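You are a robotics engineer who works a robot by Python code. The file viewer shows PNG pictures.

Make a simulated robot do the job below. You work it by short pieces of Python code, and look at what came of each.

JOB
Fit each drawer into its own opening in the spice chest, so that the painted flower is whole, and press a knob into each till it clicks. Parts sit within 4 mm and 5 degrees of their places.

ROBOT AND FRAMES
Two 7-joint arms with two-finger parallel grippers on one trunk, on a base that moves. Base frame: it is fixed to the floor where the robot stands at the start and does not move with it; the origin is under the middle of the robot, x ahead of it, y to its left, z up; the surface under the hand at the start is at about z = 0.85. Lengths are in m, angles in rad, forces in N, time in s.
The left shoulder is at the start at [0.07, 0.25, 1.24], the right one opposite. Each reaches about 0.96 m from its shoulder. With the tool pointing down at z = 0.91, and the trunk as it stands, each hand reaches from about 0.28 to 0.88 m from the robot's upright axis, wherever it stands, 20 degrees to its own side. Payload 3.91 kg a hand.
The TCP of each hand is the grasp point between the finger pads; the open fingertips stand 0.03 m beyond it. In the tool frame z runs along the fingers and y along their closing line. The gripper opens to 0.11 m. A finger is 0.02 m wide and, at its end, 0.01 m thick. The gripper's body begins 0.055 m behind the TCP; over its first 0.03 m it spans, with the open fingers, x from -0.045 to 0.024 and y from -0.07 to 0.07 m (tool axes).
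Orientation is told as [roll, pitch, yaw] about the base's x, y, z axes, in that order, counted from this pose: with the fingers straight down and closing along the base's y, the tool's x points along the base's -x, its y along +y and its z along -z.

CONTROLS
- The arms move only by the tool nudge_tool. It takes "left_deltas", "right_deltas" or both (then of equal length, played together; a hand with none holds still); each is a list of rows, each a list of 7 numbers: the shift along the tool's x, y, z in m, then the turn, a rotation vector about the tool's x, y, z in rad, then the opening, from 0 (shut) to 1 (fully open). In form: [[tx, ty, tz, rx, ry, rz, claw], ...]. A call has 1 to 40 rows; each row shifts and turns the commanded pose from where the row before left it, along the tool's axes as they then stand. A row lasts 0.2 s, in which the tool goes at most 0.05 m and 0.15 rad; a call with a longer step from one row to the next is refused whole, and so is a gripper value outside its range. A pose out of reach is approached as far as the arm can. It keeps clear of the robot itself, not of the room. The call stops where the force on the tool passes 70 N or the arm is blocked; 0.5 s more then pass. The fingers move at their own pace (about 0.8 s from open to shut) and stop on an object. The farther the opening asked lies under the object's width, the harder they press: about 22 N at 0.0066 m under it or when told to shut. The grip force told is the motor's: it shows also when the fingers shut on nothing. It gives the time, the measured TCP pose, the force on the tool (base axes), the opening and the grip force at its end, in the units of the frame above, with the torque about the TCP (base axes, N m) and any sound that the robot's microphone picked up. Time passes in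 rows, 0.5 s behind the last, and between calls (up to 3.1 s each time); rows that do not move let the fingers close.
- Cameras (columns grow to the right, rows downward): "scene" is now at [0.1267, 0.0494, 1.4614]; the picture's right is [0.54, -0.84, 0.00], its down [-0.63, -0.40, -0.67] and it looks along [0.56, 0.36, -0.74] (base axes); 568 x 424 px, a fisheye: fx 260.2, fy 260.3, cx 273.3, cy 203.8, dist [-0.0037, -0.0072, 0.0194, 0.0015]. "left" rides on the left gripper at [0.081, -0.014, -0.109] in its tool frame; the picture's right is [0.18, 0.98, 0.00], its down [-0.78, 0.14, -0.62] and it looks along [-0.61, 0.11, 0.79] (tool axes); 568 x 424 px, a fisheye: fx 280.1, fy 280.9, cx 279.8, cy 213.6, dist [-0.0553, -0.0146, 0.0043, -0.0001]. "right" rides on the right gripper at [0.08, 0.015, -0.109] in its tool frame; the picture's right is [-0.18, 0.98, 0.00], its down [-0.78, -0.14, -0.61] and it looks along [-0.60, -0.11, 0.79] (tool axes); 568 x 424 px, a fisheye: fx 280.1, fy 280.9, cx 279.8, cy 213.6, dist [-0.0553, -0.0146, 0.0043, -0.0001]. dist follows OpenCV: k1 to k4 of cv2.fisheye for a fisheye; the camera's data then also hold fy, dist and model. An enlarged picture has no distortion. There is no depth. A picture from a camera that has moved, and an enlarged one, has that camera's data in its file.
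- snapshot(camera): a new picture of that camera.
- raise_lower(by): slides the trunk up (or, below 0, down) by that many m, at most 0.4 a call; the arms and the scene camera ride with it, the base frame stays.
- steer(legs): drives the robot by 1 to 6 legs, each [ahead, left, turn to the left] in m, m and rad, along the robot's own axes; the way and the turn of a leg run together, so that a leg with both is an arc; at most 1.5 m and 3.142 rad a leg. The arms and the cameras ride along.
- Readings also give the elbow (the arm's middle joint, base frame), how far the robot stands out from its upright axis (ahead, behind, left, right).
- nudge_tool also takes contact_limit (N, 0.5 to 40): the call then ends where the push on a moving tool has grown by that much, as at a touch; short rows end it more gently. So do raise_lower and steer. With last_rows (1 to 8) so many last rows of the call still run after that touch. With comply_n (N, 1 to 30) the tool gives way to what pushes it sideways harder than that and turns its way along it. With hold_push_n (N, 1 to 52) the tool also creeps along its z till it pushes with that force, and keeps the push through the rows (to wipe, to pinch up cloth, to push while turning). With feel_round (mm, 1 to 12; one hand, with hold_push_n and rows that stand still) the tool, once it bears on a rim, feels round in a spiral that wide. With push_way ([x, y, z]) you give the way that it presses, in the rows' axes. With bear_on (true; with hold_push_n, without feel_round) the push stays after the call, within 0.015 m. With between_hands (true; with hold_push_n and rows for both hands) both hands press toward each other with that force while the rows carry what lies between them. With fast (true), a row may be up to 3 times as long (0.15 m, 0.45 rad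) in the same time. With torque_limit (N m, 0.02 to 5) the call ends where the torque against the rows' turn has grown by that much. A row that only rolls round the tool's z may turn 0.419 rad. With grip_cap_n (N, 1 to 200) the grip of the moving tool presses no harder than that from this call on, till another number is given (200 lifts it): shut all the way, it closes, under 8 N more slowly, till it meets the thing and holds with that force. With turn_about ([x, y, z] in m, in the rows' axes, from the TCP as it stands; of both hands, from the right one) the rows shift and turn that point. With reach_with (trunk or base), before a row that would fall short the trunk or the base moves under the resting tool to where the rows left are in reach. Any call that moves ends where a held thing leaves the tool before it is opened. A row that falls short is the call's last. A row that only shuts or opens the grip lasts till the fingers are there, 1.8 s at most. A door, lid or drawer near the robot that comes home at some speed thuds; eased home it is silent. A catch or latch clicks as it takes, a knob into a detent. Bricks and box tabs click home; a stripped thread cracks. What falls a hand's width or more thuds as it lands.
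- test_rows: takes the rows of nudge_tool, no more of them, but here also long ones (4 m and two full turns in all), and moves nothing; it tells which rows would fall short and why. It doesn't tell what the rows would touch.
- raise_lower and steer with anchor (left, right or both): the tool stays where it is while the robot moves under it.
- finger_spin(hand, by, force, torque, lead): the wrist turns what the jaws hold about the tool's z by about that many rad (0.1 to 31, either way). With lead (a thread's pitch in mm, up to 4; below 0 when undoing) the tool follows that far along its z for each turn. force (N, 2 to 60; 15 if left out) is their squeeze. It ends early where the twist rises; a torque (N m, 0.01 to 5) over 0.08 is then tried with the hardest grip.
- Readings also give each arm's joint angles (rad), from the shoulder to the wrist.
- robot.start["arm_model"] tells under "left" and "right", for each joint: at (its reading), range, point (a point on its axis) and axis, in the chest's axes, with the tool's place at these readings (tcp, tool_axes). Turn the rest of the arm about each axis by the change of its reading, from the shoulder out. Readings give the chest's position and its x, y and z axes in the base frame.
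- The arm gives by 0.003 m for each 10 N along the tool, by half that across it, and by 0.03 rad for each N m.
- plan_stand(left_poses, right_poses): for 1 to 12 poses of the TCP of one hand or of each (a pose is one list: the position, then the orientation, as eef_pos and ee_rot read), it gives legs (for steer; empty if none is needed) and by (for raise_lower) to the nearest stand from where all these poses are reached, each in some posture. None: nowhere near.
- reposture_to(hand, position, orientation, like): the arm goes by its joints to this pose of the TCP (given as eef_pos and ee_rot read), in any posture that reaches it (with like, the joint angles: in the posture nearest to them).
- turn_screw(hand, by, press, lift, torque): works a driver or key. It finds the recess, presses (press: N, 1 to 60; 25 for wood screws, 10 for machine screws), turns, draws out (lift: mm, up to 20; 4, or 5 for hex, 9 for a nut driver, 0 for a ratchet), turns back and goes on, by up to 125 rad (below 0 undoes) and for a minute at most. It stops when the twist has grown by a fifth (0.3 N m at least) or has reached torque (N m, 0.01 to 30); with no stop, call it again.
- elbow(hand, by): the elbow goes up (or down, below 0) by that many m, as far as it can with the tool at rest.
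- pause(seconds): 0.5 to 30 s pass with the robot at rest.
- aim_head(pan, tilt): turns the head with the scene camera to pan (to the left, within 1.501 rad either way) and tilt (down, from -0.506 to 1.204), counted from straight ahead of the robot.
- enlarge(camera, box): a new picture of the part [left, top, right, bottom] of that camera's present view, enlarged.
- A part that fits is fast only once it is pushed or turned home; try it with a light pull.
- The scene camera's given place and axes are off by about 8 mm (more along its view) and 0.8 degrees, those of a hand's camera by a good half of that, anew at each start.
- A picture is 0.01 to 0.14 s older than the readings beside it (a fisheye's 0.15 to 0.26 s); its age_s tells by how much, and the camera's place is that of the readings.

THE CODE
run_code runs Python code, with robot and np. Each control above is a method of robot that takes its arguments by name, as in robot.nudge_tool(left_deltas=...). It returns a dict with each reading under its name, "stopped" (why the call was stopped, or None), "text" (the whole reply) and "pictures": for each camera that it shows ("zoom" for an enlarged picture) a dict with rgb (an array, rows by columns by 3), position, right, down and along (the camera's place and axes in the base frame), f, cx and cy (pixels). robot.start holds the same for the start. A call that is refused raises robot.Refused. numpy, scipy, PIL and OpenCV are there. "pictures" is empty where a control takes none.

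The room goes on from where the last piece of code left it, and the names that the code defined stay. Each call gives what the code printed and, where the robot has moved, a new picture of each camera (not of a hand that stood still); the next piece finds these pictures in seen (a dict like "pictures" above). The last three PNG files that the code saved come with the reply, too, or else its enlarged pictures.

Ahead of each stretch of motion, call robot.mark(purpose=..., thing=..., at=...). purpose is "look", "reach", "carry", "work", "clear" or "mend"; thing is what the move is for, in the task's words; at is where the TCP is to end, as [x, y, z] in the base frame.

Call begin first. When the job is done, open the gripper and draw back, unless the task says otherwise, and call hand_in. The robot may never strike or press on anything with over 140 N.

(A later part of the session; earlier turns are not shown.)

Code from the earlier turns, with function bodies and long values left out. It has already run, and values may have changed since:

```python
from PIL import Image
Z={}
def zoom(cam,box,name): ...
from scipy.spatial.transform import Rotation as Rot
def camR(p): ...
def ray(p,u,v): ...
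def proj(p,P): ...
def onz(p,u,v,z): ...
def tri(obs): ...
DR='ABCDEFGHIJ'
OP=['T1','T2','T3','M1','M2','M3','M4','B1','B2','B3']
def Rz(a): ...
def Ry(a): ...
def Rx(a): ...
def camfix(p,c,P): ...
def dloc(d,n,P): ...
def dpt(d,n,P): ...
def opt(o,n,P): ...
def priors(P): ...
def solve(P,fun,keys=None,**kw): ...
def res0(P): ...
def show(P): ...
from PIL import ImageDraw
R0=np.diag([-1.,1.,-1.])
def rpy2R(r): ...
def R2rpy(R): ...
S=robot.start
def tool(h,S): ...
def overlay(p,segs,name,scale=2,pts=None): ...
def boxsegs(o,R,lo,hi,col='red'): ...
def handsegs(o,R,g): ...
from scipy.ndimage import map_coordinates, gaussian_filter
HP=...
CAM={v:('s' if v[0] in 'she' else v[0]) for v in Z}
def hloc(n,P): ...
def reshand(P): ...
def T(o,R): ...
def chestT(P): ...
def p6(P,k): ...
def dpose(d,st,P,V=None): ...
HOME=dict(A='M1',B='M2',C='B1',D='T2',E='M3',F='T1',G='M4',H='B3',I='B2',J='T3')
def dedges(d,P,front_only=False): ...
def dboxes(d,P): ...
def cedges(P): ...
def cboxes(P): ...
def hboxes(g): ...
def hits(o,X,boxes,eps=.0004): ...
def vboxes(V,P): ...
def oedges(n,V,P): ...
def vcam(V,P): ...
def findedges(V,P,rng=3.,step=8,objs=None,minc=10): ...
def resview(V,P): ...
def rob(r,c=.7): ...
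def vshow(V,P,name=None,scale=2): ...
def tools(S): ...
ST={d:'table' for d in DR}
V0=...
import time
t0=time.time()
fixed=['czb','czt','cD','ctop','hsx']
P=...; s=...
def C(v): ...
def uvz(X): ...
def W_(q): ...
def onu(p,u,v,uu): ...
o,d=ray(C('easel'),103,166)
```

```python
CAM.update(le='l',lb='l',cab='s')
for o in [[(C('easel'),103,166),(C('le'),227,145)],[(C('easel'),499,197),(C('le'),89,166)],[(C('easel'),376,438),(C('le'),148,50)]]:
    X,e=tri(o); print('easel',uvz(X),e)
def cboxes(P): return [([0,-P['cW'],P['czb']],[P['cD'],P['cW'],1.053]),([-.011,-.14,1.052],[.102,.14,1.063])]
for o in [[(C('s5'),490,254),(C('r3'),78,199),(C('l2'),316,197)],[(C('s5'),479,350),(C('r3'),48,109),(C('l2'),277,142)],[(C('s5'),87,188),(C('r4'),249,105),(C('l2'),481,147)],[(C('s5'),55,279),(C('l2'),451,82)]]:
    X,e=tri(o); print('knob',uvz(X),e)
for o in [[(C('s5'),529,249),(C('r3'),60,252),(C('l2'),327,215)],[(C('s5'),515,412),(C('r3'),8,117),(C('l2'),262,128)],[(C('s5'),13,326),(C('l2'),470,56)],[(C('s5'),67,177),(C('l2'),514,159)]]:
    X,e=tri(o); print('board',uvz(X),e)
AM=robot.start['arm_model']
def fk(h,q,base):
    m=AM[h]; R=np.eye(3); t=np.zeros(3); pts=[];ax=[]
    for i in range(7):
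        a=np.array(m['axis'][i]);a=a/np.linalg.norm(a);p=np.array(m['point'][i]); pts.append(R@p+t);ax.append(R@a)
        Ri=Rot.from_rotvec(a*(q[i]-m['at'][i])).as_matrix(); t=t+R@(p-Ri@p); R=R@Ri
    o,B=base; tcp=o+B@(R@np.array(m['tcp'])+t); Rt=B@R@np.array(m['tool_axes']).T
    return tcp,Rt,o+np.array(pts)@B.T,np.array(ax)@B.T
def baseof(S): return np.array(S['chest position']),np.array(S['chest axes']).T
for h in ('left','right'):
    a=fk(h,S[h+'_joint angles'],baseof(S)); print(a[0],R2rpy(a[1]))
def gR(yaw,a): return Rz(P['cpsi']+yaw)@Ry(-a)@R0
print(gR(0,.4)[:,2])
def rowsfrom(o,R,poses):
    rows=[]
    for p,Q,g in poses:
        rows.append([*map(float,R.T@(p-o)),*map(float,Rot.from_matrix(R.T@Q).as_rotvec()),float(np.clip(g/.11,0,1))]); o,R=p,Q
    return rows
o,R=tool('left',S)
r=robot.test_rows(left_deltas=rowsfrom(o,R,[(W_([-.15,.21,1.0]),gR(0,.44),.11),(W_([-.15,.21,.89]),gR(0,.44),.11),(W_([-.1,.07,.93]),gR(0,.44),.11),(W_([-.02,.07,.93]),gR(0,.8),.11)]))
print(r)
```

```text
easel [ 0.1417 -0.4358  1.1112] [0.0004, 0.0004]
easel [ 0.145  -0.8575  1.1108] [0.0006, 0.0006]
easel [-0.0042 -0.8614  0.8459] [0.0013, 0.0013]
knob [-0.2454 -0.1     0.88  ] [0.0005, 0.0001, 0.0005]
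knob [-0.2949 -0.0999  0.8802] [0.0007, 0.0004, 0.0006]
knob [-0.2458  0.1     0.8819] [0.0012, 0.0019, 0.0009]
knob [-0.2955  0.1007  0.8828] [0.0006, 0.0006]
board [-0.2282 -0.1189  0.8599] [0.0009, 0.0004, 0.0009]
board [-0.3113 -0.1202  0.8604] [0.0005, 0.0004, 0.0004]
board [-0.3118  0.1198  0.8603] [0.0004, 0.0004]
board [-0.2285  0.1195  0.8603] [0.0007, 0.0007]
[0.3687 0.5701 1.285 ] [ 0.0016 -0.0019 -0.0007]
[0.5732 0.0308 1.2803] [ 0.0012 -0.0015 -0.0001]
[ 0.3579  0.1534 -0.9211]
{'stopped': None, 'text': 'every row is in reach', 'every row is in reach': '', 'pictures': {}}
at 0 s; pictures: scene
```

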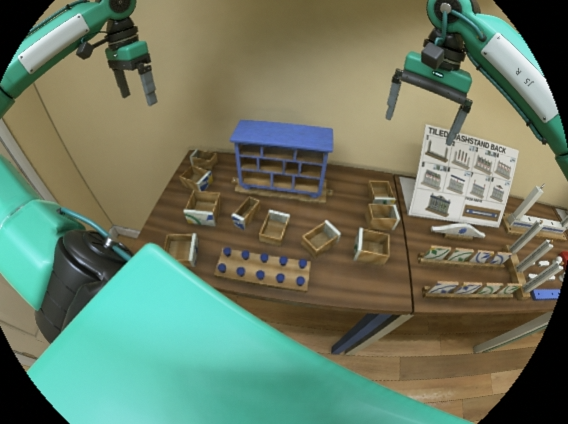

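```python
def boxpts(lo,hi,s=.006):
    ax=[np.linspace(l,h,max(2,int(round((h-l)/s))+1)) for l,h in zip(lo,hi)]
    G=np.array(np.meshgrid(*ax,indexing='ij')).reshape(3,-1).T
    return G[(np.isclose(G,lo)|np.isclose(G,hi)).any(1)]
def cylpts(r,z0,z1): return np.array([[r*np.cos(a),r*np.sin(a),z] for a in np.arange(0,6.28,.26) for z in np.linspace(z0,z1,5)])
MOUNT={}
for h in ('left','right'):
    o,R=tool(h,S); p=S['pictures'][h]; MOUNT[h]=(R.T@(p['position']-o),R.T@camR(p))
_sp=np.random.RandomState(0).randn(250,3);_sp/=np.linalg.norm(_sp,axis=1)[:,None]
_static={h:{'body':boxpts([-.024,-.061,-.103],[.024,.061,-.055],.008),'motor':boxpts([-.045,-.04,-.11],[-.02,.04,-.055],.008),'ring':cylpts(.04,-.15,-.1),
   'cam':MOUNT[h][0]+boxpts([-.017,-.017,-.042],[.017,.017,.004])@MOUNT[h][1].T,'wrist':np.array([0,0,-.19])+.058*_sp} for h in MOUNT}
def handpts(h,g):
    f=np.r_[boxpts([-.01,g/2,.008],[.01,g/2+.01,.03],.004),boxpts([-.01,g/2,-.075],[.01,g/2+.018,.008],.005)]
    return dict(_static[h],fing=np.r_[f,f*[1,-1,1]])
def sdf(X,Tt,lo,hi):
    q=(X-Tt[0])@Tt[1]; c=(np.array(lo)+hi)/2; e=(np.array(hi)-lo)/2; d=np.abs(q-c)-e
    return np.linalg.norm(np.maximum(d,0),axis=1)+np.minimum(d.max(1),0)
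KN={(i,j):'board' for i in range(2) for j in range(5)}
def env(P,st,skip=()):
    c=chestT(P); E={'chest':(c,[0,-.131,.85],[.1,.131,1.053]),'top':(c,[-.012,-.141,1.051],[.103,.141,1.064]),'plinth':(c,[-.02,-.175,.84],[.11,.175,.86]),
     'table':(c,[-.34,-1.2,.75],[.21,.41,P['zt']]),'wall':((W_([.205,.41,0]),Rz(.385)),[0,-2,0],[.3,1,2.5]),
     'easel':((W_([-.006,-.436,.848]),c[1]@Ry(np.arctan2(.148,.263))),[0,-.43,0],[.1,0,.302]),'board':(c,[-.312,-.12,.84],[-.228,.12,.86])}
    for (i,j),s in KN.items():
        if s=='board': E['k%d%d'%(i,j)]=(c,[-.245-.05*i-.011,-.1+.05*j-.011,.86],[-.245-.05*i+.011,-.1+.05*j+.011,.882])
    for d,s in st.items():
        if s and (s=='table' or s[0]=='chest'): E[d]=(dpose(d,s,P),[0,-P[d+'W']/2,0],[P['L'],P[d+'W']/2,P[d+'H']])
    return {k:v for k,v in E.items() if k not in skip}
def clear(h,o,R,g,E,extra=None,n=3):
    out=[]; parts=handpts(h,g)
    if extra is not None: parts['held']=extra
    for k,X in parts.items():
        X=o+X@R.T
        for e,b in E.items(): out.append((round(float(sdf(X,*b).min())*1e3,1),k,e))
    return sorted(out)[:n]
FL=np.diag([-1.,-1,1])
def graspT(a,flip,xd,zd): return np.array([xd,0,zd]),Ry(-a)@R0@(FL if flip else np.eye(3))
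def mul(A,B): return A[0]+A[1]@B[0],A[1]@B[1]
def inv(A): return -A[1].T@A[0],A[1].T
def slot(d,u,dz=.002,dy=0):
    k=HOME[d]; return mul(chestT(P),(np.array([u,(P[k+'l']+P[k+'r'])/2+dy,P['z'+k[0]+'B']+dz]),np.eye(3)))
D=np.radians
def mkgrasp(a,flip,tipx=.012,tipz=.012):
    a=D(a); return graspT(a,flip,tipx-.03*np.sin(a),tipz+.03*np.cos(a))
PLAN=dict(F=('left',5,1,.006),A=('left',22,0,.012),B=('left',22,0,.012),D=('left',25,0,.012),C=('left',25,0,.012),E=('left',25,0,.012),G=('right',38,1,.014),H=('right',38,1,.014),I=('right',38,1,.014),J=('right',30,1,.012))
for d,(h,a,fl,tx) in PLAN.items():
    G=mkgrasp(a,fl,tx); o,R=mul(dpose(d,'table',P),G)
    print(d,clear(h,o,R,min(.11,P[d+'W']+.02),env(P,ST,[d,'table']))); o,R=mul(slot(d,-.028),G); print('    in',clear(h,o,R,P[d+'W']+.012,env(P,{})))
def ik(h,q,o,R,base,it=30,k0=0.02):
    q=np.array(q,float); rg=np.array(AM[h]['range']); mid=rg.mean(1); hw=(rg[:,1]-rg[:,0])/2
    for i in range(it):
        t,Rt,pts,ax=fk(h,q,base); e=np.r_[o-t,.3*Rot.from_matrix(R@Rt.T).as_rotvec()]
        J=np.r_[np.cross(ax,t-pts).T,.3*ax.T]; Ji=J.T@np.linalg.inv(J@J.T+1e-4*np.eye(6))
        x=(q-mid)/hw; dq=Ji@e-(np.eye(7)-Ji@J)@(k0*10*x**7/hw)
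        q=np.clip(q+dq*min(1,.2/max(1e-9,np.abs(dq).max())),rg[:,0],rg[:,1])
    return q,np.linalg.norm(e),pts
def standbase(u,v,psi,dz=0): return W_([u,v,1.24+dz]),Rz(P['cpsi']+psi)
for nm,base in (('now',baseof(S)),('new',standbase(-.62,0,0))):
  print(nm)
  for d,(h,a,fl,tx) in PLAN.items():
    G=mkgrasp(a,fl,tx); q=np.array(S[h+'_joint angles'])
    if (h=='right')==bool(fl): q[6]=0
    else: q[6]=0
    yaw=((P[d+'a']-P['cpsi']+np.pi)%(2*np.pi))-np.pi
    if d=='F':
        q1,e1,_=ik(h,q,*mul(dpose(d,'table',P),G),base,80); q1b=q1.copy(); q1b[6]=-2.5; q2,e2,_=ik(h,q1b,*mul(slot(d,-.028),G),base,80)
    else:
        q2,e2,_=ik(h,q,*mul(slot(d,-.028),G),base,80); q=q2.copy(); q[6]+=yaw*(1 if h=='left' else -1); q1,e1,_=ik(h,q,*mul(dpose(d,'table',P),G),base,80)
    print(d,q1.round(2),round(e1,3),q2.round(2),round(e2,3))
```

```text
F [(10.1, 'fing', 'E'), (12.2, 'wrist', 'top'), (26.2, 'wrist', 'chest')]
    in [(2.9, 'fing', 'top'), (12.0, 'fing', 'chest'), (39.7, 'body', 'top')]
A [(6.3, 'body', 'wall'), (7.7, 'wrist', 'wall'), (17.3, 'fing', 'wall')]
    in [(-4.0, 'motor', 'top'), (6.7, 'fing', 'chest'), (9.3, 'motor', 'chest')]
B [(-0.8, 'cam', 'chest'), (0.1, 'wrist', 'top'), (0.5, 'wrist', 'chest')]
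    in [(-4.0, 'motor', 'top'), (6.7, 'fing', 'chest'), (9.3, 'motor', 'chest')]
D [(27.1, 'fing', 'C'), (41.4, 'body', 'C'), (50.5, 'body', 'k14')]
    in [(6.9, 'fing', 'chest'), (7.9, 'fing', 'top'), (44.6, 'body', 'top')]
C [(26.3, 'fing', 'E'), (44.8, 'body', 'D'), (52.0, 'cam', 'D')]
    in [(6.9, 'fing', 'chest'), (11.1, 'motor', 'chest'), (21.5, 'motor', 'top')]
E [(20.7, 'fing', 'C'), (25.6, 'fing', 'F'), (28.0, 'body', 'C')]
    in [(-0.9, 'motor', 'top'), (6.9, 'fing', 'chest'), (13.3, 'motor', 'chest')]
G [(7.6, 'fing', 'H'), (10.7, 'body', 'H'), (16.6, 'motor', 'H')]
    in [(6.1, 'fing', 'chest'), (35.8, 'body', 'top'), (45.0, 'fing', 'top')]
H [(6.8, 'motor', 'G'), (19.7, 'body', 'G'), (27.8, 'fing', 'I')]
    in [(5.7, 'cam', 'top'), (6.1, 'fing', 'chest'), (18.5, 'cam', 'chest')]
I [(9.2, 'fing', 'J'), (14.1, 'body', 'easel'), (18.5, 'motor', 'easel')]
    in [(5.7, 'cam', 'top'), (6.1, 'fing', 'chest'), (18.5, 'cam', 'chest')]
J [(9.7, 'fing', 'I'), (9.8, 'motor', 'I'), (20.3, 'body', 'I')]
    in [(7.3, 'fing', 'chest'), (10.2, 'fing', 'top'), (46.9, 'body', 'top')]
now
F [-1.15  2.48  0.53  1.82  1.87 -0.79  1.09] 0.017 [-0.77  2.18  0.47  1.85  1.83 -1.05 -2.14] 0.0
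A [-1.15  2.13  0.45  0.69  2.86 -1.22 -2.11] 0.205 [-0.79  2.17  0.34  2.02  1.28 -0.81  1.44] 0.0
B [-1.04  2.23  0.21  1.65  1.52 -0.89  2.32] 0.0 [-0.93  2.3   0.5   1.99  1.29 -0.85  1.57] 0.0
D [-1.15  1.93  0.45  2.3   1.23 -1.37  3.  ] 0.094 [-0.87  2.3   0.58  2.02  1.32 -0.95  1.57] 0.0
C [-0.31  1.75 -0.43  2.27  0.61 -0.85  1.64] 0.0 [-0.99  2.27  0.35  1.99  1.01 -0.72  1.75] 0.0
E [-0.97  2.13  0.16  2.26  0.51 -0.68  1.77] 0.0 [-1.03  2.41  0.63  1.96  1.23 -0.91  1.71] 0.0
G [ 1.27 -0.12 -1.64  0.77 -1.13  1.55 -1.93] 0.0 [ 1.48 -0.19 -1.74  1.28 -2.25  1.13  1.27] 0.0
H [ 1.44 -0.19 -1.99  1.22 -1.83  1.76  2.73] 0.0 [ 1.37 -0.22 -1.78  1.2  -2.35  1.08  1.29] 0.0
I [ 1.24  0.11 -1.41  0.6  -1.18  1.42 -1.71] 0.0 [ 1.31 -0.39 -1.74  1.03 -2.38  1.12  1.26] 0.0
J [ 1.33  0.16 -1.68  1.08 -1.97  0.85  0.52] 0.0 [ 1.57 -0.23 -1.66  1.2  -2.01  1.23  1.12] 0.0
new
F [-1.15  2.57  0.94  1.78  1.77 -0.92  1.3 ] 0.271 [-1.15  2.57  1.05  1.73  1.8  -1.15 -1.96] 0.088
A [-1.15  2.57  0.62  0.94  2.74 -1.04 -1.86] 0.236 [-1.15  2.57  0.94  1.9   1.29 -0.97  1.57] 0.095
B [-1.15  2.57  0.71  1.64  1.5  -1.08  2.47] 0.14 [-1.15  2.57  1.01  1.87  1.3  -1.03  1.66] 0.173
D [-1.15  2.57  0.8   2.23  1.45 -1.34  3.  ] 0.16 [-1.15  2.57  1.11  1.88  1.32 -1.12  1.66] 0.169
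C [-1.15  2.56  0.54  2.26  0.65 -0.91  2.11] 0.056 [-1.15  2.57  0.87  1.91  1.08 -0.92  1.79] 0.169
E [-1.15  2.57  0.72  2.2   0.69 -0.85  1.82] 0.138 [-1.15  2.57  1.06  1.87  1.23 -1.08  1.8 ] 0.246
G [ 1.22  0.79 -1.62  1.64 -1.16  1.3  -1.67] 0.0 [ 1.5   0.56 -1.78  2.01 -2.4   1.35  1.62] 0.0
H [ 1.34  0.6  -1.87  1.93 -1.95  1.91  3.  ] 0.024 [ 1.4   0.52 -1.83  1.94 -2.52  1.31  1.66] 0.0
I [ 1.23  1.08 -1.63  1.42 -0.96  1.13 -1.62] 0.0 [ 1.46  0.32 -1.89  1.84 -2.46  1.32  1.76] 0.0
J [ 1.27  1.04 -1.68  1.76 -2.2   0.85  0.82] 0.0 [ 1.62  0.54 -1.72  1.96 -2.1   1.38  1.51] 0.0
at 0 s; pictures: none, as the robot has not moved
```

```python
PLAN=dict(F=('left',5,1,.004),B=('left',15,1,.008),D=('left',25,1,.012),A=('left',24,0,.009),E=('left',30,0,.012),C=('left',30,0,.012),G=('right',30,1,.012),H=('right',38,1,.014),I=('right',38,1,.014),J=('right',30,1,.012))
for d,(h,a,fl,tx) in PLAN.items():
    G=mkgrasp(a,fl,tx); o,R=mul(dpose(d,'table',P),G)
    print(d,clear(h,o,R,min(.11,P[d+'W']+.02),env(P,ST,[d,'table']))); o,R=mul(slot(d,-.030),G); print('    in',clear(h,o,R,P[d+'W']+.012,env(P,{})))
def pose6(Tt): return [*map(float,Tt[0]),*map(float,R2rpy(Tt[1]))]
base=baseof(S); LP=[];RP=[]
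for d,(h,a,fl,tx) in PLAN.items():
    G=mkgrasp(a,fl,tx); yaw=((P[d+'a']-P['cpsi']+np.pi)%(2*np.pi))-np.pi
    q=np.array([1.3,.8,1.65,1.7,2.0,-1.0,-2.7 if fl else 0]) if h=='left' else np.array([1.4,0,-1.7,1.2,-2.2,1.1,1.])
    q2,e2,_=ik(h,q,*mul(slot(d,-.028),G),base,80); q=q2.copy(); q[6]+=yaw*(1 if h=='left' else -1); q1,e1,_=ik(h,q,*mul(dpose(d,'table',P),G),base,80)
    print(d,q1.round(2),round(e1,3),q2.round(2),round(e2,3))
    (LP if h=='left' else RP).extend([pose6(mul(dpose(d,'table',P),G)),pose6(mul(slot(d,-.1),G))])
print(robot.plan_stand(left_poses=LP)['text']); print(robot.plan_stand(right_poses=RP)['text'])
t,Rt,pts,ax=fk('left',S['left_joint angles'],base); o,R=tool('left',S); c=o+R@[0,0,-.19]
e1=np.cross(ax[5],[0,0,1.]);e1/=np.linalg.norm(e1);e2=np.cross(ax[5],e1)
ring=lambda c,r:[(c+r*(np.cos(a)*e1+np.sin(a)*e2),c+r*(np.cos(a+.3)*e1+np.sin(a+.3)*e2)) for a in np.arange(0,6.28,.3)]
overlay(C('hl'),ring(c+.03*ax[5],.05)+ring(c-.03*ax[5],.05),'a.png',pts=np.array([c]))
```

```text
F [(9.7, 'fing', 'E'), (10.2, 'wrist', 'top'), (24.4, 'wrist', 'chest')]
    in [(6.9, 'fing', 'top'), (16.0, 'fing', 'chest'), (40.0, 'body', 'top')]
B [(5.1, 'fing', 'C'), (5.5, 'wrist', 'top'), (20.7, 'wrist', 'chest')]
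    in [(8.8, 'body', 'top'), (12.3, 'fing', 'chest'), (20.8, 'body', 'chest')]
D [(27.1, 'fing', 'C'), (37.7, 'motor', 'k14'), (38.6, 'motor', 'k04')]
    in [(8.9, 'fing', 'chest'), (9.6, 'fing', 'top'), (45.5, 'body', 'top')]
A [(5.4, 'body', 'wall'), (6.3, 'wrist', 'wall'), (16.4, 'fing', 'wall')]
    in [(2.5, 'motor', 'top'), (11.9, 'fing', 'chest'), (16.2, 'motor', 'chest')]
E [(18.6, 'fing', 'C'), (26.0, 'fing', 'F'), (26.4, 'body', 'C')]
    in [(9.3, 'fing', 'chest'), (9.5, 'motor', 'top'), (22.8, 'motor', 'chest')]
C [(26.5, 'fing', 'E'), (38.4, 'body', 'D'), (39.7, 'cam', 'D')]
    in [(9.3, 'fing', 'chest'), (21.5, 'motor', 'chest'), (34.6, 'motor', 'top')]
G [(12.6, 'fing', 'H'), (20.1, 'body', 'H'), (20.7, 'motor', 'H')]
    in [(9.3, 'fing', 'chest'), (27.7, 'body', 'top'), (38.6, 'fing', 'top')]
H [(6.8, 'motor', 'G'), (19.7, 'body', 'G'), (27.8, 'fing', 'I')]
    in [(7.7, 'cam', 'top'), (8.1, 'fing', 'chest'), (20.5, 'cam', 'chest')]
I [(9.2, 'fing', 'J'), (14.1, 'body', 'easel'), (18.5, 'motor', 'easel')]
    in [(7.7, 'cam', 'top'), (8.1, 'fing', 'chest'), (20.5, 'cam', 'chest')]
J [(9.7, 'fing', 'I'), (9.8, 'motor', 'I'), (20.3, 'body', 'I')]
    in [(9.3, 'fing', 'chest'), (11.9, 'fing', 'top'), (48.0, 'body', 'top')]
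F [ 2.31  0.11  2.57  2.04  2.86 -0.38  0.42] 0.348 [ 2.58  0.27  2.57  1.95  2.86 -0.51 -2.82] 0.223
B [ 2.11  0.39  2.57  1.66  2.78 -0.32 -1.62] 0.135 [ 2.48  0.11  2.57  2.06  2.67 -0.17 -2.44] 0.271
D [ 1.9  -0.29  2.57  2.3   1.76  0.28  0.39] 0.008 [ 2.56 -0.05  2.57  2.14  2.37 -0.03 -2.05] 0.25
A [1.32 0.64 1.95 0.36 1.73 1.6  0.77] 0.0 [ 2.16 -0.26  2.51  2.05  1.92  0.55  1.64] 0.0
E [ 1.85 -0.26  2.54  2.28  2.56  1.06  0.75] 0.0 [ 2.2  -0.4   2.57  2.03  2.13  0.4   1.72] 0.101
C [ 1.69 -0.17  2.34  2.3   2.6   1.13  1.06] 0.0 [ 1.99 -0.32  2.53  2.03  2.39  0.61  1.34] 0.0
G [ 1.29 -0.09 -1.63  0.91 -1.26  1.49 -1.83] 0.0 [ 1.48 -0.22 -1.69  1.19 -2.09  1.19  1.13] 0.0
H [ 1.44 -0.19 -1.99  1.22 -1.83  1.76  2.73] 0.0 [ 1.37 -0.22 -1.78  1.2  -2.35  1.08  1.29] 0.0
I [ 1.24  0.11 -1.42  0.6  -1.18  1.42 -1.71] 0.0 [ 1.31 -0.39 -1.74  1.03 -2.38  1.12  1.26] 0.0
J [ 1.33  0.16 -1.68  1.08 -1.97  0.85  0.52] 0.0 [ 1.57 -0.23 -1.66  1.2  -2.01  1.23  1.12] 0.0
legs: [[0.0, 0.225, 0.0]]
by: 0.0
legs: [[0.15, 0.0, 0.0]]
by: 0.0
at 0 s; pictures: scene, a.png
```

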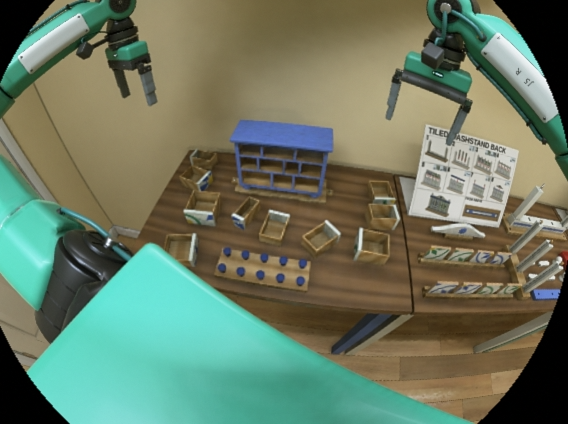

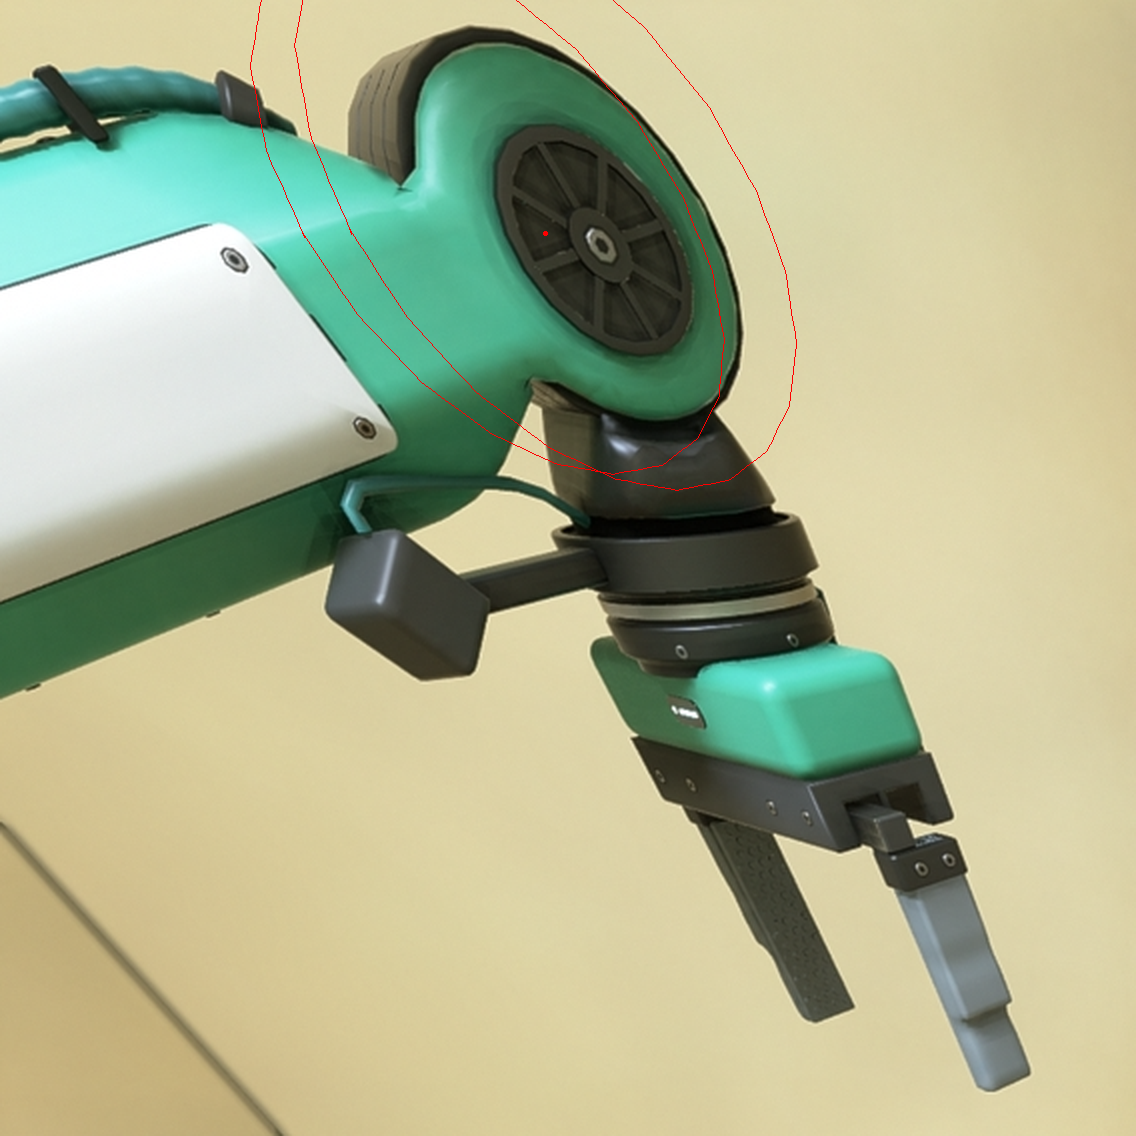

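```python
for h in _static: _static[h]['wrist']=np.array([0,0,-.19])+.044*_sp; _static[h]['ring']=cylpts(.034,-.15,-.1)
def knobT(i,j): return mul(chestT(P),(np.array([-.245-.05*i,-.1+.05*j,.876]),Ry(np.pi/2)))   # x along the peg, origin at the rim
def holeT(d): return mul(slot(d,-.016,P[d+'H']/2),(np.zeros(3),np.eye(3)))
def kgrasp(a,flip,zz=.023):
    R=Ry(-D(a))@R0@(FL if flip else np.eye(3)); return -R[:,2]*zz,R
for U in (-.62,-.66):
  base=standbase(U,0,0); print(U)
  for d,(h,a,fl,tx) in PLAN.items():
    G=mkgrasp(a,fl,tx); yaw=((P[d+'a']-P['cpsi']+np.pi)%(2*np.pi))-np.pi
    q=np.array([1.3,.6,-1.65,1.7,1.0,-1.0,-1.5 if fl else 1.5]) if h=='left' else np.array([1.4,0.5,-1.7,1.8,-2.2,1.1,1.])
    q2,e2,_=ik(h,q,*mul(slot(d,-.028),G),base,80,.002); q=q2.copy(); q[6]+=yaw*(1 if h=='left' else -1); q1,e1,_=ik(h,q,*mul(dpose(d,'table',P),G),base,80,.002)
    print(d,q1.round(2),round(e1,3),q2.round(2),round(e2,3))
  G=kgrasp(60,1)
  for nm,Tt in [('k00',knobT(0,0)),('k10',knobT(1,0)),('k14',knobT(1,4)),('k04',knobT(0,4))]+[(d,holeT(d)) for d in 'FJCH']:
    q1,e1,pts=ik('right',[1.4,0.5,-1.7,1.8,-2.,1.3,1.],*mul(Tt,G),base,80,.002); print(nm,q1.round(2),round(e1,3),uvz(pts[3]))
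```

```text
-0.62
F [ 1.39  0.26 -1.76  1.59  1.47 -1.37  1.22] 0.0 [ 1.62  0.51 -1.65  1.71  1.53 -1.48 -1.93] 0.0
B [ 1.45  0.66 -1.85  1.58  1.26 -1.39 -0.85] 0.0 [ 1.54  0.39 -1.7   1.73  1.26 -1.39 -1.75] 0.0
D [ 1.43  0.61 -1.99  2.18  1.31 -1.66  0.31] 0.0 [ 1.61  0.36 -1.68  1.81  1.15 -1.43 -1.64] 0.0
A [ 1.3   0.57 -1.51  0.67  1.93 -1.38 -1.72] 0.0 [ 1.51  0.57 -1.7   1.91  1.05 -1.36  1.43] 0.0
E [ 1.27  0.7  -1.83  2.19  0.58 -1.2   1.37] 0.0 [ 1.49  0.26 -1.71  1.77  0.94 -1.43  1.6 ] 0.0
C [ 1.28  0.93 -1.88  2.28  0.52 -1.29  1.65] 0.0 [ 1.39  0.51 -1.76  1.89  0.8  -1.31  1.54] 0.0
G [ 1.21  0.8  -1.58  1.72 -1.33  1.3  -1.54] 0.0 [ 1.45  0.56 -1.66  1.95 -2.25  1.4   1.48] 0.0
H [ 1.21  0.63 -1.71  1.93 -2.05  2.01  3.  ] 0.009 [ 1.32  0.54 -1.73  1.94 -2.56  1.35  1.59] 0.0
I [ 1.2   1.08 -1.59  1.42 -0.98  1.14 -1.61] 0.0 [ 1.33  0.35 -1.74  1.84 -2.53  1.41  1.65] 0.0
J [ 1.31  1.04 -1.73  1.76 -2.19  0.83  0.84] 0.0 [ 1.53  0.55 -1.62  1.96 -2.14  1.45  1.46] 0.0
k00 [ 1.26  0.58 -1.69  1.91 -1.4   1.51  1.32] 0.0 [-0.2249 -0.4533  1.131 ]
k10 [ 1.22  0.6  -1.7   2.05 -1.45  1.48  1.43] 0.0 [-0.2341 -0.4625  1.1216]
k14 [ 1.18  0.09 -1.64  1.7  -1.45  1.5   1.6 ] 0.0 [-0.1845 -0.2696  1.0861]
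k04 [ 1.21  0.09 -1.63  1.57 -1.4   1.53  1.48] 0.0 [-0.1793 -0.2662  1.0989]
F [ 1.52  0.09 -1.82  1.83 -2.7   1.61  1.86] 0.0 [-0.1544 -0.2691  1.2153]
J [ 1.46  0.55 -1.79  2.13 -2.84  1.51  1.75] 0.0 [-0.2055 -0.4457  1.1985]
C [ 1.43  0.06 -2.02  1.74 -2.82  1.51  2.03] 0.0 [-0.1584 -0.2597  1.1769]
H [ 1.69  0.29 -2.37  2.   -2.86  1.36  2.3 ] 0.004 [-0.1675 -0.353   1.272 ]
-0.66
F [ 1.39  0.23 -1.75  1.45  1.5  -1.37  1.11] 0.0 [ 1.62  0.46 -1.66  1.57  1.54 -1.47 -2.03] 0.0
B [ 1.45  0.59 -1.83  1.43  1.29 -1.38 -0.95] 0.0 [ 1.54  0.36 -1.7   1.6   1.29 -1.36 -1.85] 0.0
D [ 1.45  0.6  -1.97  2.08  1.33 -1.65  0.21] 0.0 [ 1.6   0.34 -1.68  1.69  1.16 -1.39 -1.73] 0.0
A [ 1.32  0.25 -1.47  0.03  1.92 -1.5  -2.01] 0.008 [ 1.51  0.54 -1.7   1.79  1.08 -1.31  1.34] 0.0
E [ 1.28  0.69 -1.8   2.09  0.65 -1.14  1.29] 0.0 [ 1.49  0.24 -1.7   1.65  0.96 -1.37  1.51] 0.0
C [ 1.3   0.9  -1.85  2.18  0.59 -1.23  1.58] 0.0 [ 1.4   0.49 -1.75  1.76  0.84 -1.25  1.46] 0.0
G [ 1.22  0.73 -1.56  1.58 -1.3   1.35 -1.61] 0.0 [ 1.45  0.54 -1.65  1.83 -2.22  1.34  1.39] 0.0
H [ 1.39  0.56 -1.91  1.82 -1.93  1.85  3.  ] 0.0 [ 1.33  0.51 -1.72  1.82 -2.52  1.28  1.52] 0.0
I [ 1.19  0.99 -1.53  1.27 -0.99  1.21 -1.63] 0.0 [ 1.34  0.33 -1.72  1.72 -2.5   1.34  1.58] 0.0
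J [ 1.31  0.97 -1.7   1.63 -2.12  0.82  0.75] 0.0 [ 1.54  0.52 -1.62  1.84 -2.13  1.4   1.38] 0.0
k00 [ 1.28  0.55 -1.68  1.79 -1.37  1.54  1.23] 0.0 [-0.2566 -0.4426  1.1375]
k10 [ 1.25  0.58 -1.69  1.94 -1.41  1.51  1.34] 0.0 [-0.2669 -0.4555  1.1293]
k14 [ 1.2   0.09 -1.63  1.6  -1.41  1.52  1.5 ] 0.0 [-0.2203 -0.2674  1.0964]
k04 [ 1.24  0.07 -1.63  1.45 -1.38  1.55  1.38] 0.0 [-0.2157 -0.2592  1.1083]
F [ 1.51  0.1  -1.81  1.72 -2.71  1.52  1.8 ] 0.0 [-0.1947 -0.2725  1.2131]
J [ 1.46  0.55 -1.76  2.02 -2.83  1.43  1.69] 0.0 [-0.2445 -0.4434  1.1966]
C [ 1.42  0.07 -1.99  1.64 -2.82  1.42  1.96] 0.0 [-0.199  -0.2637  1.1739]
H [ 1.66  0.32 -2.31  1.9  -2.86  1.27  2.21] 0.004 [-0.2101 -0.3654  1.2599]
at 0 s; pictures: none, as the robot has not moved
```

```python
tgt=W_([-.61,.02,0])[:2]; th=P['cpsi']
Vm=np.array([[np.sin(th),-(1-np.cos(th))],[1-np.cos(th),np.sin(th)]])/th
leg=np.linalg.solve(Vm,tgt); print(tgt,leg)
robot.mark(purpose='reach',thing='drawers',at=list(map(float,np.r_[tgt,0]+Rz(th)@np.array(S['right_eef_pos']))))
r=robot.steer(legs=[[float(leg[0]),float(leg[1]),float(th)]]); print(r['text'])
r=robot.aim_head(pan=0.0,tilt=0.9); print(r['text']); S1=r
```

```text
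[0.0438 0.1269] [0.0689 0.1163]
time: 2.2
left_eef_pos: [0.1702, 0.7959, 1.2822]
left_ee_rot: [-0.002, 0.002, 0.394]
left_force: [-1.2, -0.3, 0.0]
left_ft_torque: [0.02, 0.03, 0.0]
left_finger_gap: 0.11
left_gripper_force: 0.1
left_joint angles: [0.508, 1.974, -0.182, 1.852, 2.016, -1.796, 0.192]
left_elbow: [-0.1805, 0.7026, 1.3842]
right_eef_pos: [0.5645, 0.375, 1.2789]
right_ee_rot: [-0.001, 0.002, 0.394]
right_force: [-0.4, 0.2, -0.6]
right_ft_torque: [0.02, 0.03, 0.01]
right_finger_gap: 0.1101
right_gripper_force: 0.1
right_joint angles: [1.81, 0.166, -1.292, 1.382, -1.388, 1.922, -1.859]
right_elbow: [0.5805, 0.0279, 1.3397]
trunk travel left (down, up): [-0.675, 0.265]
robot x, y, heading: [0.0496, 0.1235, 0.394]
stands out: [0.625, 0.29, 0.697, 0.372]
chest position: [0.0473, 0.1297, 1.2392]
chest axes: [[0.9233, 0.384, -0.003], [-0.384, 0.9233, -0.0019], [0.0021, 0.0029, 1.0]]
head pan, tilt: [0.572, 0.836]
time: 3.6
left_eef_pos: [0.1704, 0.7963, 1.2819]
left_ee_rot: [-0.002, 0.002, 0.394]
left_force: [0.2, 0.2, -1.1]
left_ft_torque: [0.04, 0.0, 0.0]
left_finger_gap: 0.11
left_gripper_force: 0.0
left_joint angles: [0.508, 1.972, -0.183, 1.85, 2.016, -1.796, 0.19]
left_elbow: [-0.1795, 0.7012, 1.3856]
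right_eef_pos: [0.5645, 0.3753, 1.2787]
right_ee_rot: [-0.001, 0.002, 0.394]
right_force: [0.1, -0.4, -0.7]
right_ft_torque: [0.02, 0.02, 0.0]
right_finger_gap: 0.1101
right_gripper_force: 0.0
right_joint angles: [1.81, 0.164, -1.292, 1.381, -1.388, 1.922, -1.861]
right_elbow: [0.5805, 0.0279, 1.3397]
trunk travel left (down, up): [-0.675, 0.265]
robot x, y, heading: [0.0496, 0.1233, 0.394]
stands out: [0.626, 0.29, 0.697, 0.371]
chest position: [0.0474, 0.1296, 1.2392]
chest axes: [[0.9234, 0.3838, -0.0031], [-0.3838, 0.9234, -0.0019], [0.0021, 0.003, 1.0]]
head pan, tilt: [0.0, 0.901]
at 4 s; pictures: scene, right, left
```

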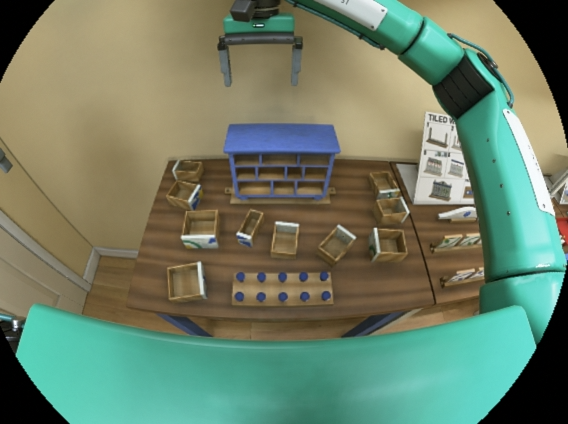

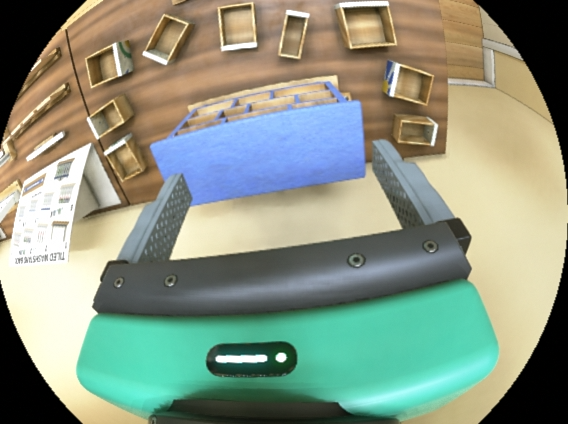

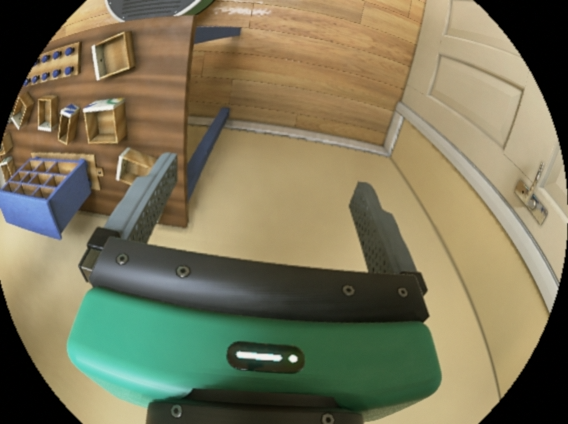

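```python
for h in ('left','right'):
    o,R=tool(h,S1); p=seen[h]; print(h,R.T@(p['position']-o),MOUNT[h][0],Rot.from_matrix(MOUNT[h][1].T@R.T@camR(p)).as_rotvec())
class Rec(dict):
    def __init__(s,*a): super().__init__(*a); s.used=set()
    def __getitem__(s,k): s.used.add(k); return super().__getitem__(k)
def lin(fun,P,free):
    Q=Rec(P); r=np.asarray(fun(Q)); ks=[k for k in Q.used if k in free]; J=np.zeros((len(r),len(ks))); Q=dict(P)
    for i,k in enumerate(ks):
        Q[k]=P[k]+1e-5; J[:,i]=(np.asarray(fun(Q))-r)/1e-5; Q[k]=P[k]
    return ks,J,r
PRI={}   # key -> (mean, sigma)
FIX={'czb','czt','cD','ctop','hsx'}
def vcam(V,P):
    q=camfix(V['pic'],V['cam'],P)
    k=V.get('pk')
    if k:
        e=p6(P,k); q['position']=q['position']+e[:3]; q['right'],q['down'],q['along']=(Rot.from_rotvec(e[3:]).as_matrix()@camR(q)).T
    if V.get('wk'):
        Rw=Rz(P['w2']); q['position']=Rw@q['position']+[P['w0'],P['w1'],0]; q['right'],q['down'],q['along']=(Rw@camR(q)).T
    return q
def addp(k,vals,sig):
    for i in range(len(vals)): P[k+str(i)]=float(vals[i]); PRI[k+str(i)]=(float(vals[i]),sig[i])
addp('w',[0,0,0],[.005,.005,.01])
NS=[.0004]*3+[.001]*3
for c in 'slr': addp('n0'+c+'_',[0]*6,NS)
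for V in V0.values(): V['wk']=1; V['pk']='n0'+V['cam']+'_'
VIEWS=list(V0.values())
def linview(V,P):
    free=set(P)-FIX; ks,J,r=lin(lambda Q:resview(V,Q),P,free)
    w=1/(1+(r/.7)**2)/V.get('sig',1.)**2
    V['lin']=(ks,J.T@(J*w[:,None]),J.T@(w*r),np.array([P[k] for k in ks])); V['med']=float(np.median(np.abs(r))) if len(r) else 0; V['N']=len(r)
EXTRA=[priors,reshand]
def gn(active,iters=3,rng=None,minc=10):
    global P,COV,KEYS
    for it in range(iters):
        for V in active:
            if rng is not None: findedges(V,P,rng[min(it,len(rng)-1)],minc=minc)
            linview(V,P)
        KEYS=[k for k in P if k not in FIX]; ix={k:i for i,k in enumerate(KEYS)}; n=len(KEYS); H=np.eye(n)*1.; g=np.zeros(n); x=np.array([P[k] for k in KEYS])
        for V in VIEWS:
            if 'lin' not in V or not len(V['lin'][0]): continue
            ks,Hv,gv,x0=V['lin']; ii=np.array([ix[k] for k in ks]); H[np.ix_(ii,ii)]+=Hv; g[ii]+=gv+Hv@(x[ii]-x0)
        for f in EXTRA:
            ks,J,r=lin(f,P,set(KEYS)); ii=np.array([ix[k] for k in ks]); H[np.ix_(ii,ii)]+=J.T@J; g[ii]+=J.T@r
        for k,(m,s) in PRI.items():
            if k in ix: H[ix[k],ix[k]]+=1/s**2; g[ix[k]]+=(P[k]-m)/s**2
        dx=-np.linalg.solve(H,g)
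        for k,d in zip(KEYS,dx): P[k]+=float(d)
    COV=H
    return [(V.get('name',''),V['N'],round(V['med'],2)) for V in active]
NSNAP=[0]; CN={'s':'scene','l':'left','r':'right'}
def newsnap():
    NSNAP[0]+=1
    for c in 'slr': addp('n%d%s_'%(NSNAP[0],c),[0]*6,NS)
def zbox(full,X,m=8,minsz=95):
    u=proj(full,X); c=(u.max(0)+u.min(0))/2; s=max(minsz,(u.max(0)-u.min(0)).max()+2*m); s=min(s,420)
    l=float(np.clip(c[0]-s/2,0,568-s)); t=float(np.clip(c[1]-s/2,0,424-s)); return [int(l),int(t),int(l+s),int(t+s)]
def objpts(names,V,P): return np.concatenate([oedges(n,V,P).reshape(-1,3) for n in names])
def grab(c,Sx,st,names=None,X=None,full=None,objs=None,m=8,add=True):
    V=dict(cam=c,tools=tools(Sx),st=dict(st),pk='n%d%s_'%(NSNAP[0],c),name=c+':'+(''.join(names) if names else 'X'),objs=objs)
    full=full or FULL[c]
    if X is None: X=objpts(names,V,P)
    V['pic']=robot.enlarge(camera=CN[c],box=zbox(camfix(full,c,P),X,m))['pictures']['zoom']
    if add: VIEWS.append(V)
    return V
FULL={c:seen[CN[c]] for c in 'slr'}
newsnap(); A1=[]
for c,ns in [('s',['chest']),('s',['A','B','C']),('s',['D','E']),('s',['F','G']),('s',['H','I','J']),('r',['F','G']),('r',['H','I','J']),('r',['C','E']),('r',['A','B']),('l',['D','C','E']),('l',['chest'])]:
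    A1.append(grab(c,S1,ST,ns))
for V in VIEWS[:len(V0)]: linview(V,P)
vshow(A1[0],P,'a.png',1);vshow(A1[6],P,'b.png',1);vshow(A1[9],P,'c.png',1)
```

```text
left [ 0.0798 -0.0142 -0.1097] [ 0.0791 -0.0142 -0.1107] [0.0001 0.0016 0.0007]
right [ 0.0791  0.0155 -0.1082] [ 0.0796  0.0148 -0.1091] [-0.0009 -0.0001 -0.0013]
at 4 s; pictures: a.png, b.png, c.png
```

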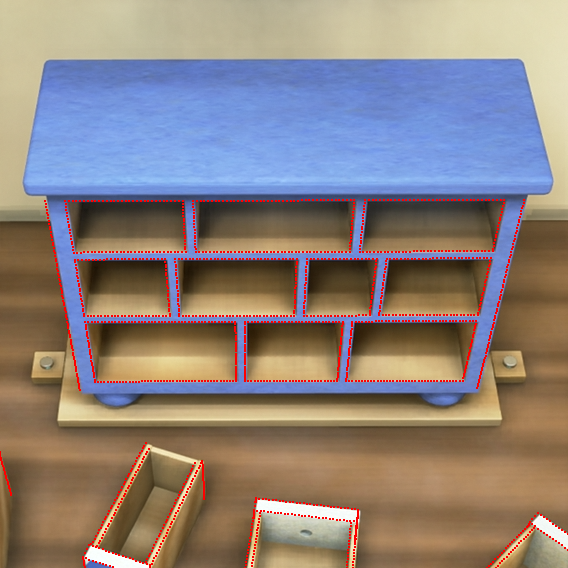

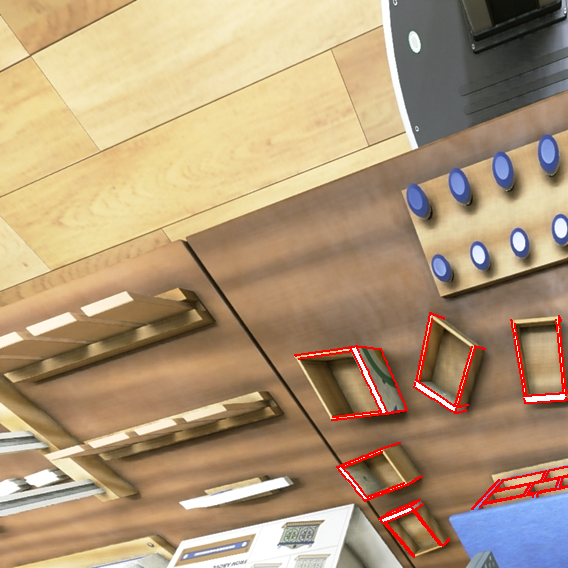

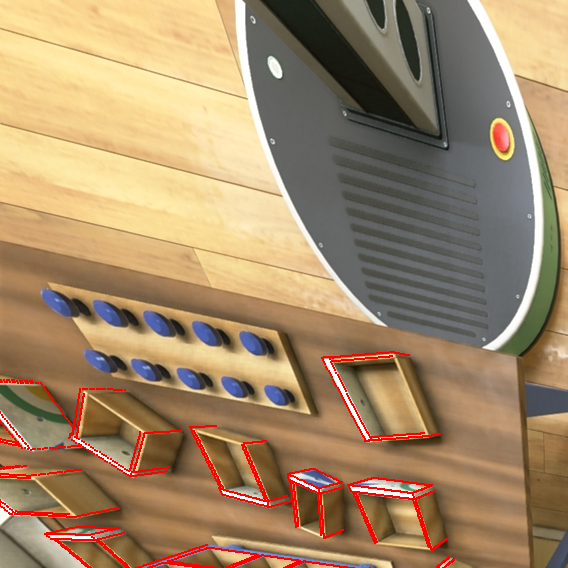

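```python
t0=time.time()
print(gn(A1,3,[5,3,2.5])); print(gn(VIEWS,2)); print(time.time()-t0)
show(P); print([P['w%d'%i] for i in range(3)])
for n in (0,1):
    for c in 'slr': print(n,c,p6(P,'n%d%s_'%(n,c))*1e3)
for i in range(3):
    r=robot.snapshot(camera='right'); print(r['text'], r['pictures']['right']['position'], r['pictures']['right']['along'])
print(r.keys())
```

```text
[('s:chest', 548, 0.07), ('s:ABC', 414, 0.2), ('s:DE', 354, 0.19), ('s:FG', 240, 0.1), ('s:HIJ', 372, 0.14), ('r:FG', 517, 0.18), ('r:HIJ', 256, 0.26), ('r:CE', 474, 0.14), ('r:AB', 231, 0.12), ('l:DCE', 377, 0.26), ('l:chest', 490, 0.25)]
[('', 550, 0.19), ('', 321, 0.13), ('', 245, 0.11), ('', 356, 0.13), ('', 373, 0.14), ('', 302, 0.15), ('', 359, 0.26), ('', 169, 0.17), ('', 225, 0.17), ('', 98, 0.1), ('', 266, 0.14), ('', 190, 0.12), ('', 252, 0.15), ('', 234, 0.11), ('', 642, 0.17), ('', 686, 0.25), ('', 184, 0.18), ('', 488, 0.13), ('', 73, 0.25), ('s:chest', 548, 0.07), ('s:ABC', 414, 0.21), ('s:DE', 354, 0.17), ('s:FG', 240, 0.09), ('s:HIJ', 372, 0.14), ('r:FG', 517, 0.18), ('r:HIJ', 256, 0.23), ('r:CE', 474, 0.11), ('r:AB', 231, 0.11), ('l:DCE', 377, 0.21), ('l:chest', 490, 0.24)]
7.271919012069702
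{'zt': 0.848, 't': 0.0089, 'L': 0.0896, 'dw': 0.0001, 'dh': 0.0025, 'cx': 0.6117, 'cy': 0.3481, 'cpsi': 0.405}
s [-0.002   0.0015 -0.0054 -0.0068 -0.0085 -0.0052]
l [ 0.0072 -0.0048 -0.0056 -0.0073  0.0027  0.0015]
r [ 0.0017  0.0025  0.0037  0.0006 -0.0035  0.0047]
A W 50.4 H 44.8 xy 0.5920 0.7198 uv [0.1283 0.3494] ang -99.2
B W 68.3 H 44.8 xy 0.5158 0.5794 uv [0.003  0.2504] ang 73.1
C W 90.4 H 54.0 xy 0.3863 0.4849 uv [-0.1533  0.2145] ang 2.7
D W 86.4 H 36.2 xy 0.3035 0.4255 uv [-0.2528  0.1926] ang 103.1
E W 38.4 H 45.0 xy 0.4422 0.3821 uv [-0.1424  0.098 ] ang -20.7
F W 62.4 H 36.0 xy 0.5322 0.2974 uv [-0.0931 -0.0153] ang 172.2
G W 58.4 H 45.0 xy 0.5634 0.1396 uv [-0.1265 -0.1726] ang 135.8
H W 74.4 H 53.8 xy 0.5580 0.0618 uv [-0.1622 -0.2421] ang -95.7
I W 58.3 H 53.7 xy 0.7157 -0.0120 uv [-0.0463 -0.3719] ang 96.5
J W 74.5 H 35.7 xy 0.7632 0.0375 uv [ 0.0169 -0.3452] ang 8.6
T1 W 64.3 H 38.4 yc 0.0879 zb 1.0040
T2 W 88.1 H 38.4 yc 0.0059 zb 1.0040
T3 W 76.2 H 38.4 yc -0.0821 zb 1.0040
M1 W 52.2 H 47.7 yc 0.0939 zb 0.9508
M2 W 70.1 H 47.7 yc 0.0269 zb 0.9508
M3 W 40.1 H 47.7 yc -0.0341 zb 0.9508
M4 W 60.1 H 47.7 yc -0.0900 zb 0.9508
B1 W 92.3 H 56.7 yc 0.0739 zb 0.8886
B2 W 60.1 H 56.7 yc -0.0081 zb 0.8886
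B3 W 76.1 H 56.7 yc -0.0820 zb 0.8886
[-0.00022703485527196456, -0.00031251716128417824, -0.00015946324998067487]
0 s [ 0.0283 -0.0673 -0.0893 -0.0178  0.1454 -0.1589]
0 l [ 0.0312 -0.0558 -0.399   0.368  -0.5463  0.6806]
0 r [-0.061   0.1211  0.0628 -0.6128 -0.2671 -0.6521]
1 s [-0.0713  0.1749 -0.0204 -0.4425  0.2201  0.8412]
1 l [-0.1763 -0.0176  0.4093 -0.6675 -0.0632 -0.7417]
1 r [ 0.2491 -0.1553  0.0359  0.5634  0.495  -0.1422]
taken [0.4857 0.3594 1.387 ] [ 0.6012  0.13   -0.7885]
taken [0.4857 0.3594 1.387 ] [ 0.6012  0.13   -0.7885]
taken [0.4857 0.3594 1.387 ] [ 0.6012  0.13   -0.7885]
dict_keys(['stopped', 'text', 'taken', 'pictures'])
at 4 s; pictures: none, as the robot has not moved
```

```python
from scipy.interpolate import BSpline
NOW=S1; YAW={'left':0.,'right':0.}
def q2T(q): return W_(q[:3]),Rz(P['cpsi']+q[3])@Ry(-q[4])@Rx(q[5])@R0
def T2q(Tt,near):
    y,p,r=Rot.from_matrix(Rz(-P['cpsi'])@Tt[1]@R0.T).as_euler('ZYX'); y+=2*np.pi*np.round((near-y)/(2*np.pi))
    return np.r_[uvz(Tt[0]),y,-p,r]
def cur(h): return tool(h,NOW)
def curq(h): return T2q(cur(h),YAW[h])
def smooth(ctrl,vmax=.04,wmax=.135,ease=True,nmin=2):
    Cc=np.array(ctrl,float); k=min(2,len(Cc)-1); n=len(Cc)
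    sp=BSpline(np.r_[[0]*k,np.linspace(0,1,n-k+1),[1]*k],Cc,k); s=np.linspace(0,1,300); Q=sp(s)
    Rs=Rot.from_euler('ZYX',Q[:,3:6]*[1,-1,1]); dw=(Rs[:-1].inv()*Rs[1:]).magnitude(); dp=np.linalg.norm(np.diff(Q[:,:3],axis=0),axis=1)
    c=np.r_[0,np.cumsum(np.maximum(np.maximum(dp/vmax,dw/wmax),1e-6))]; N=max(nmin,int(np.ceil(c[-1]+(1.6 if ease else 0))))
    w=np.ones(N)
    if ease and N>=5: w[[0,-1]]=.4; w[[1,-2]]=.8
    tt=np.cumsum(w)/w.sum()*c[-1]
    return list(sp(np.interp(tt,c,s)))
def qg(q,g): return np.r_[q[:6],g]
def rows_of(h,Qs): return rowsfrom(*cur(h),[q2T(q)+(q[6],) for q in Qs])
def check(h,Qs,st,skip=(),held=None,q0=None):
    E=env(P,st,skip); worst=[]; prev=np.r_[curq(h),Qs[0][6]] if q0 is None else q0
    for i,q in enumerate(Qs):
        for f in (.5,1):
            qq=prev+(q-prev)*f; worst.append(clear(h,*q2T(qq),qq[6],E,held,1)[0]+(i,))
        prev=q
    out={}
    for w in sorted(worst): out.setdefault(w[1:3],w)
    return list(out.values())[:4]
def brief(r,h):
    q=curq(h); extra=[l for l in r['text'].split('\n') if not any(l.startswith(x) for x in ('left_','right_','time','trunk','robot x','stands','chest ','head pan'))]
    print('t',r['time'],'stop',r['stopped'],'uvz',q[:3],'ypr',np.degrees(q[3:]).round(2),'gap',r[h+'_finger_gap'],'grip',r[h+'_gripper_force'],'F',(np.array(r[h+'_force'])@chestT(P)[1]).round(1),'M',(np.array(r[h+'_ft_torque'])@chestT(P)[1]).round(2),'q',r[h+'_joint angles'],'trunk',r['chest position'][2],extra)
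LOG=[]
def go(h,Qs,**kw):
    global NOW
    r=robot.nudge_tool(**{h+'_deltas':rows_of(h,Qs)},**kw); NOW=r; YAW[h]=Qs[-1][3]; LOG.append((h,Qs[-1],r))
    if r['stopped']:
        j=int(np.argmin([np.linalg.norm(q2T(q)[0]-cur(h)[0])+.2*Rot.from_matrix(q2T(q)[1].T@cur(h)[1]).magnitude() for q in Qs])); YAW[h]=Qs[j][3]
    brief(r,h); e=curq(h)-Qs[-1][:6]; print('   err mm',(e[:3]*1e3).round(1),'deg',np.degrees(e[3:]).round(2)); return r
def test(h,Qs): return robot.test_rows(**{h+'_deltas':rows_of(h,Qs)})['text']
def look():
    newsnap()
    for c in 'slr': FULL[c]=robot.snapshot(camera=CN[c])['pictures'][CN[c]]
def gq(d,G,near): return T2q(mul(dpose(d,'table',P),G),near)
def back(q,s,up=0):
    o,R=q2T(q); q=q.copy(); q[:3]=uvz(o-R[:,2]*s+[0,0,up]); return q
h='right'; d='G'; G=mkgrasp(32,1,.012); g0=P[d+'W']+.02
qG=gq(d,G,D(-44)); pre=back(qG,0,.06); via=pre.copy(); via[2]=1.17
Qs=smooth([qg(curq(h),.11),qg(via,g0),qg(pre,g0)]); print(len(Qs),check(h,Qs,ST)); 
Q2=smooth([qg(pre,g0),qg(qG,g0)],.02); print(check(h,Q2,ST,[d,'table'],q0=Qs[-1]))
qi=T2q(mul(slot(d,-.105),G),D(-180)); print(np.degrees(qG[3:]),np.degrees(qi[3:]))
print(test(h,Qs+[qg(qG,g0),qg(back(qG,0,.1),g0),qg((back(qG,0,.1)+qi)/2,g0),qg(qi,g0),qg(T2q(mul(slot(d,0),G),D(-180)),g0)]))
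```

```text
13 [(23.9, 'fing', 'G', 12), (33.3, 'body', 'top', 9), (56.5, 'motor', 'top', 8), (63.1, 'fing', 'top', 7)]
[(11.0, 'fing', 'H', 4)]
[-44.1769 -32.       0.    ] [-180.  -32.    0.]
every row is in reach
at 4 s; pictures: scene
```

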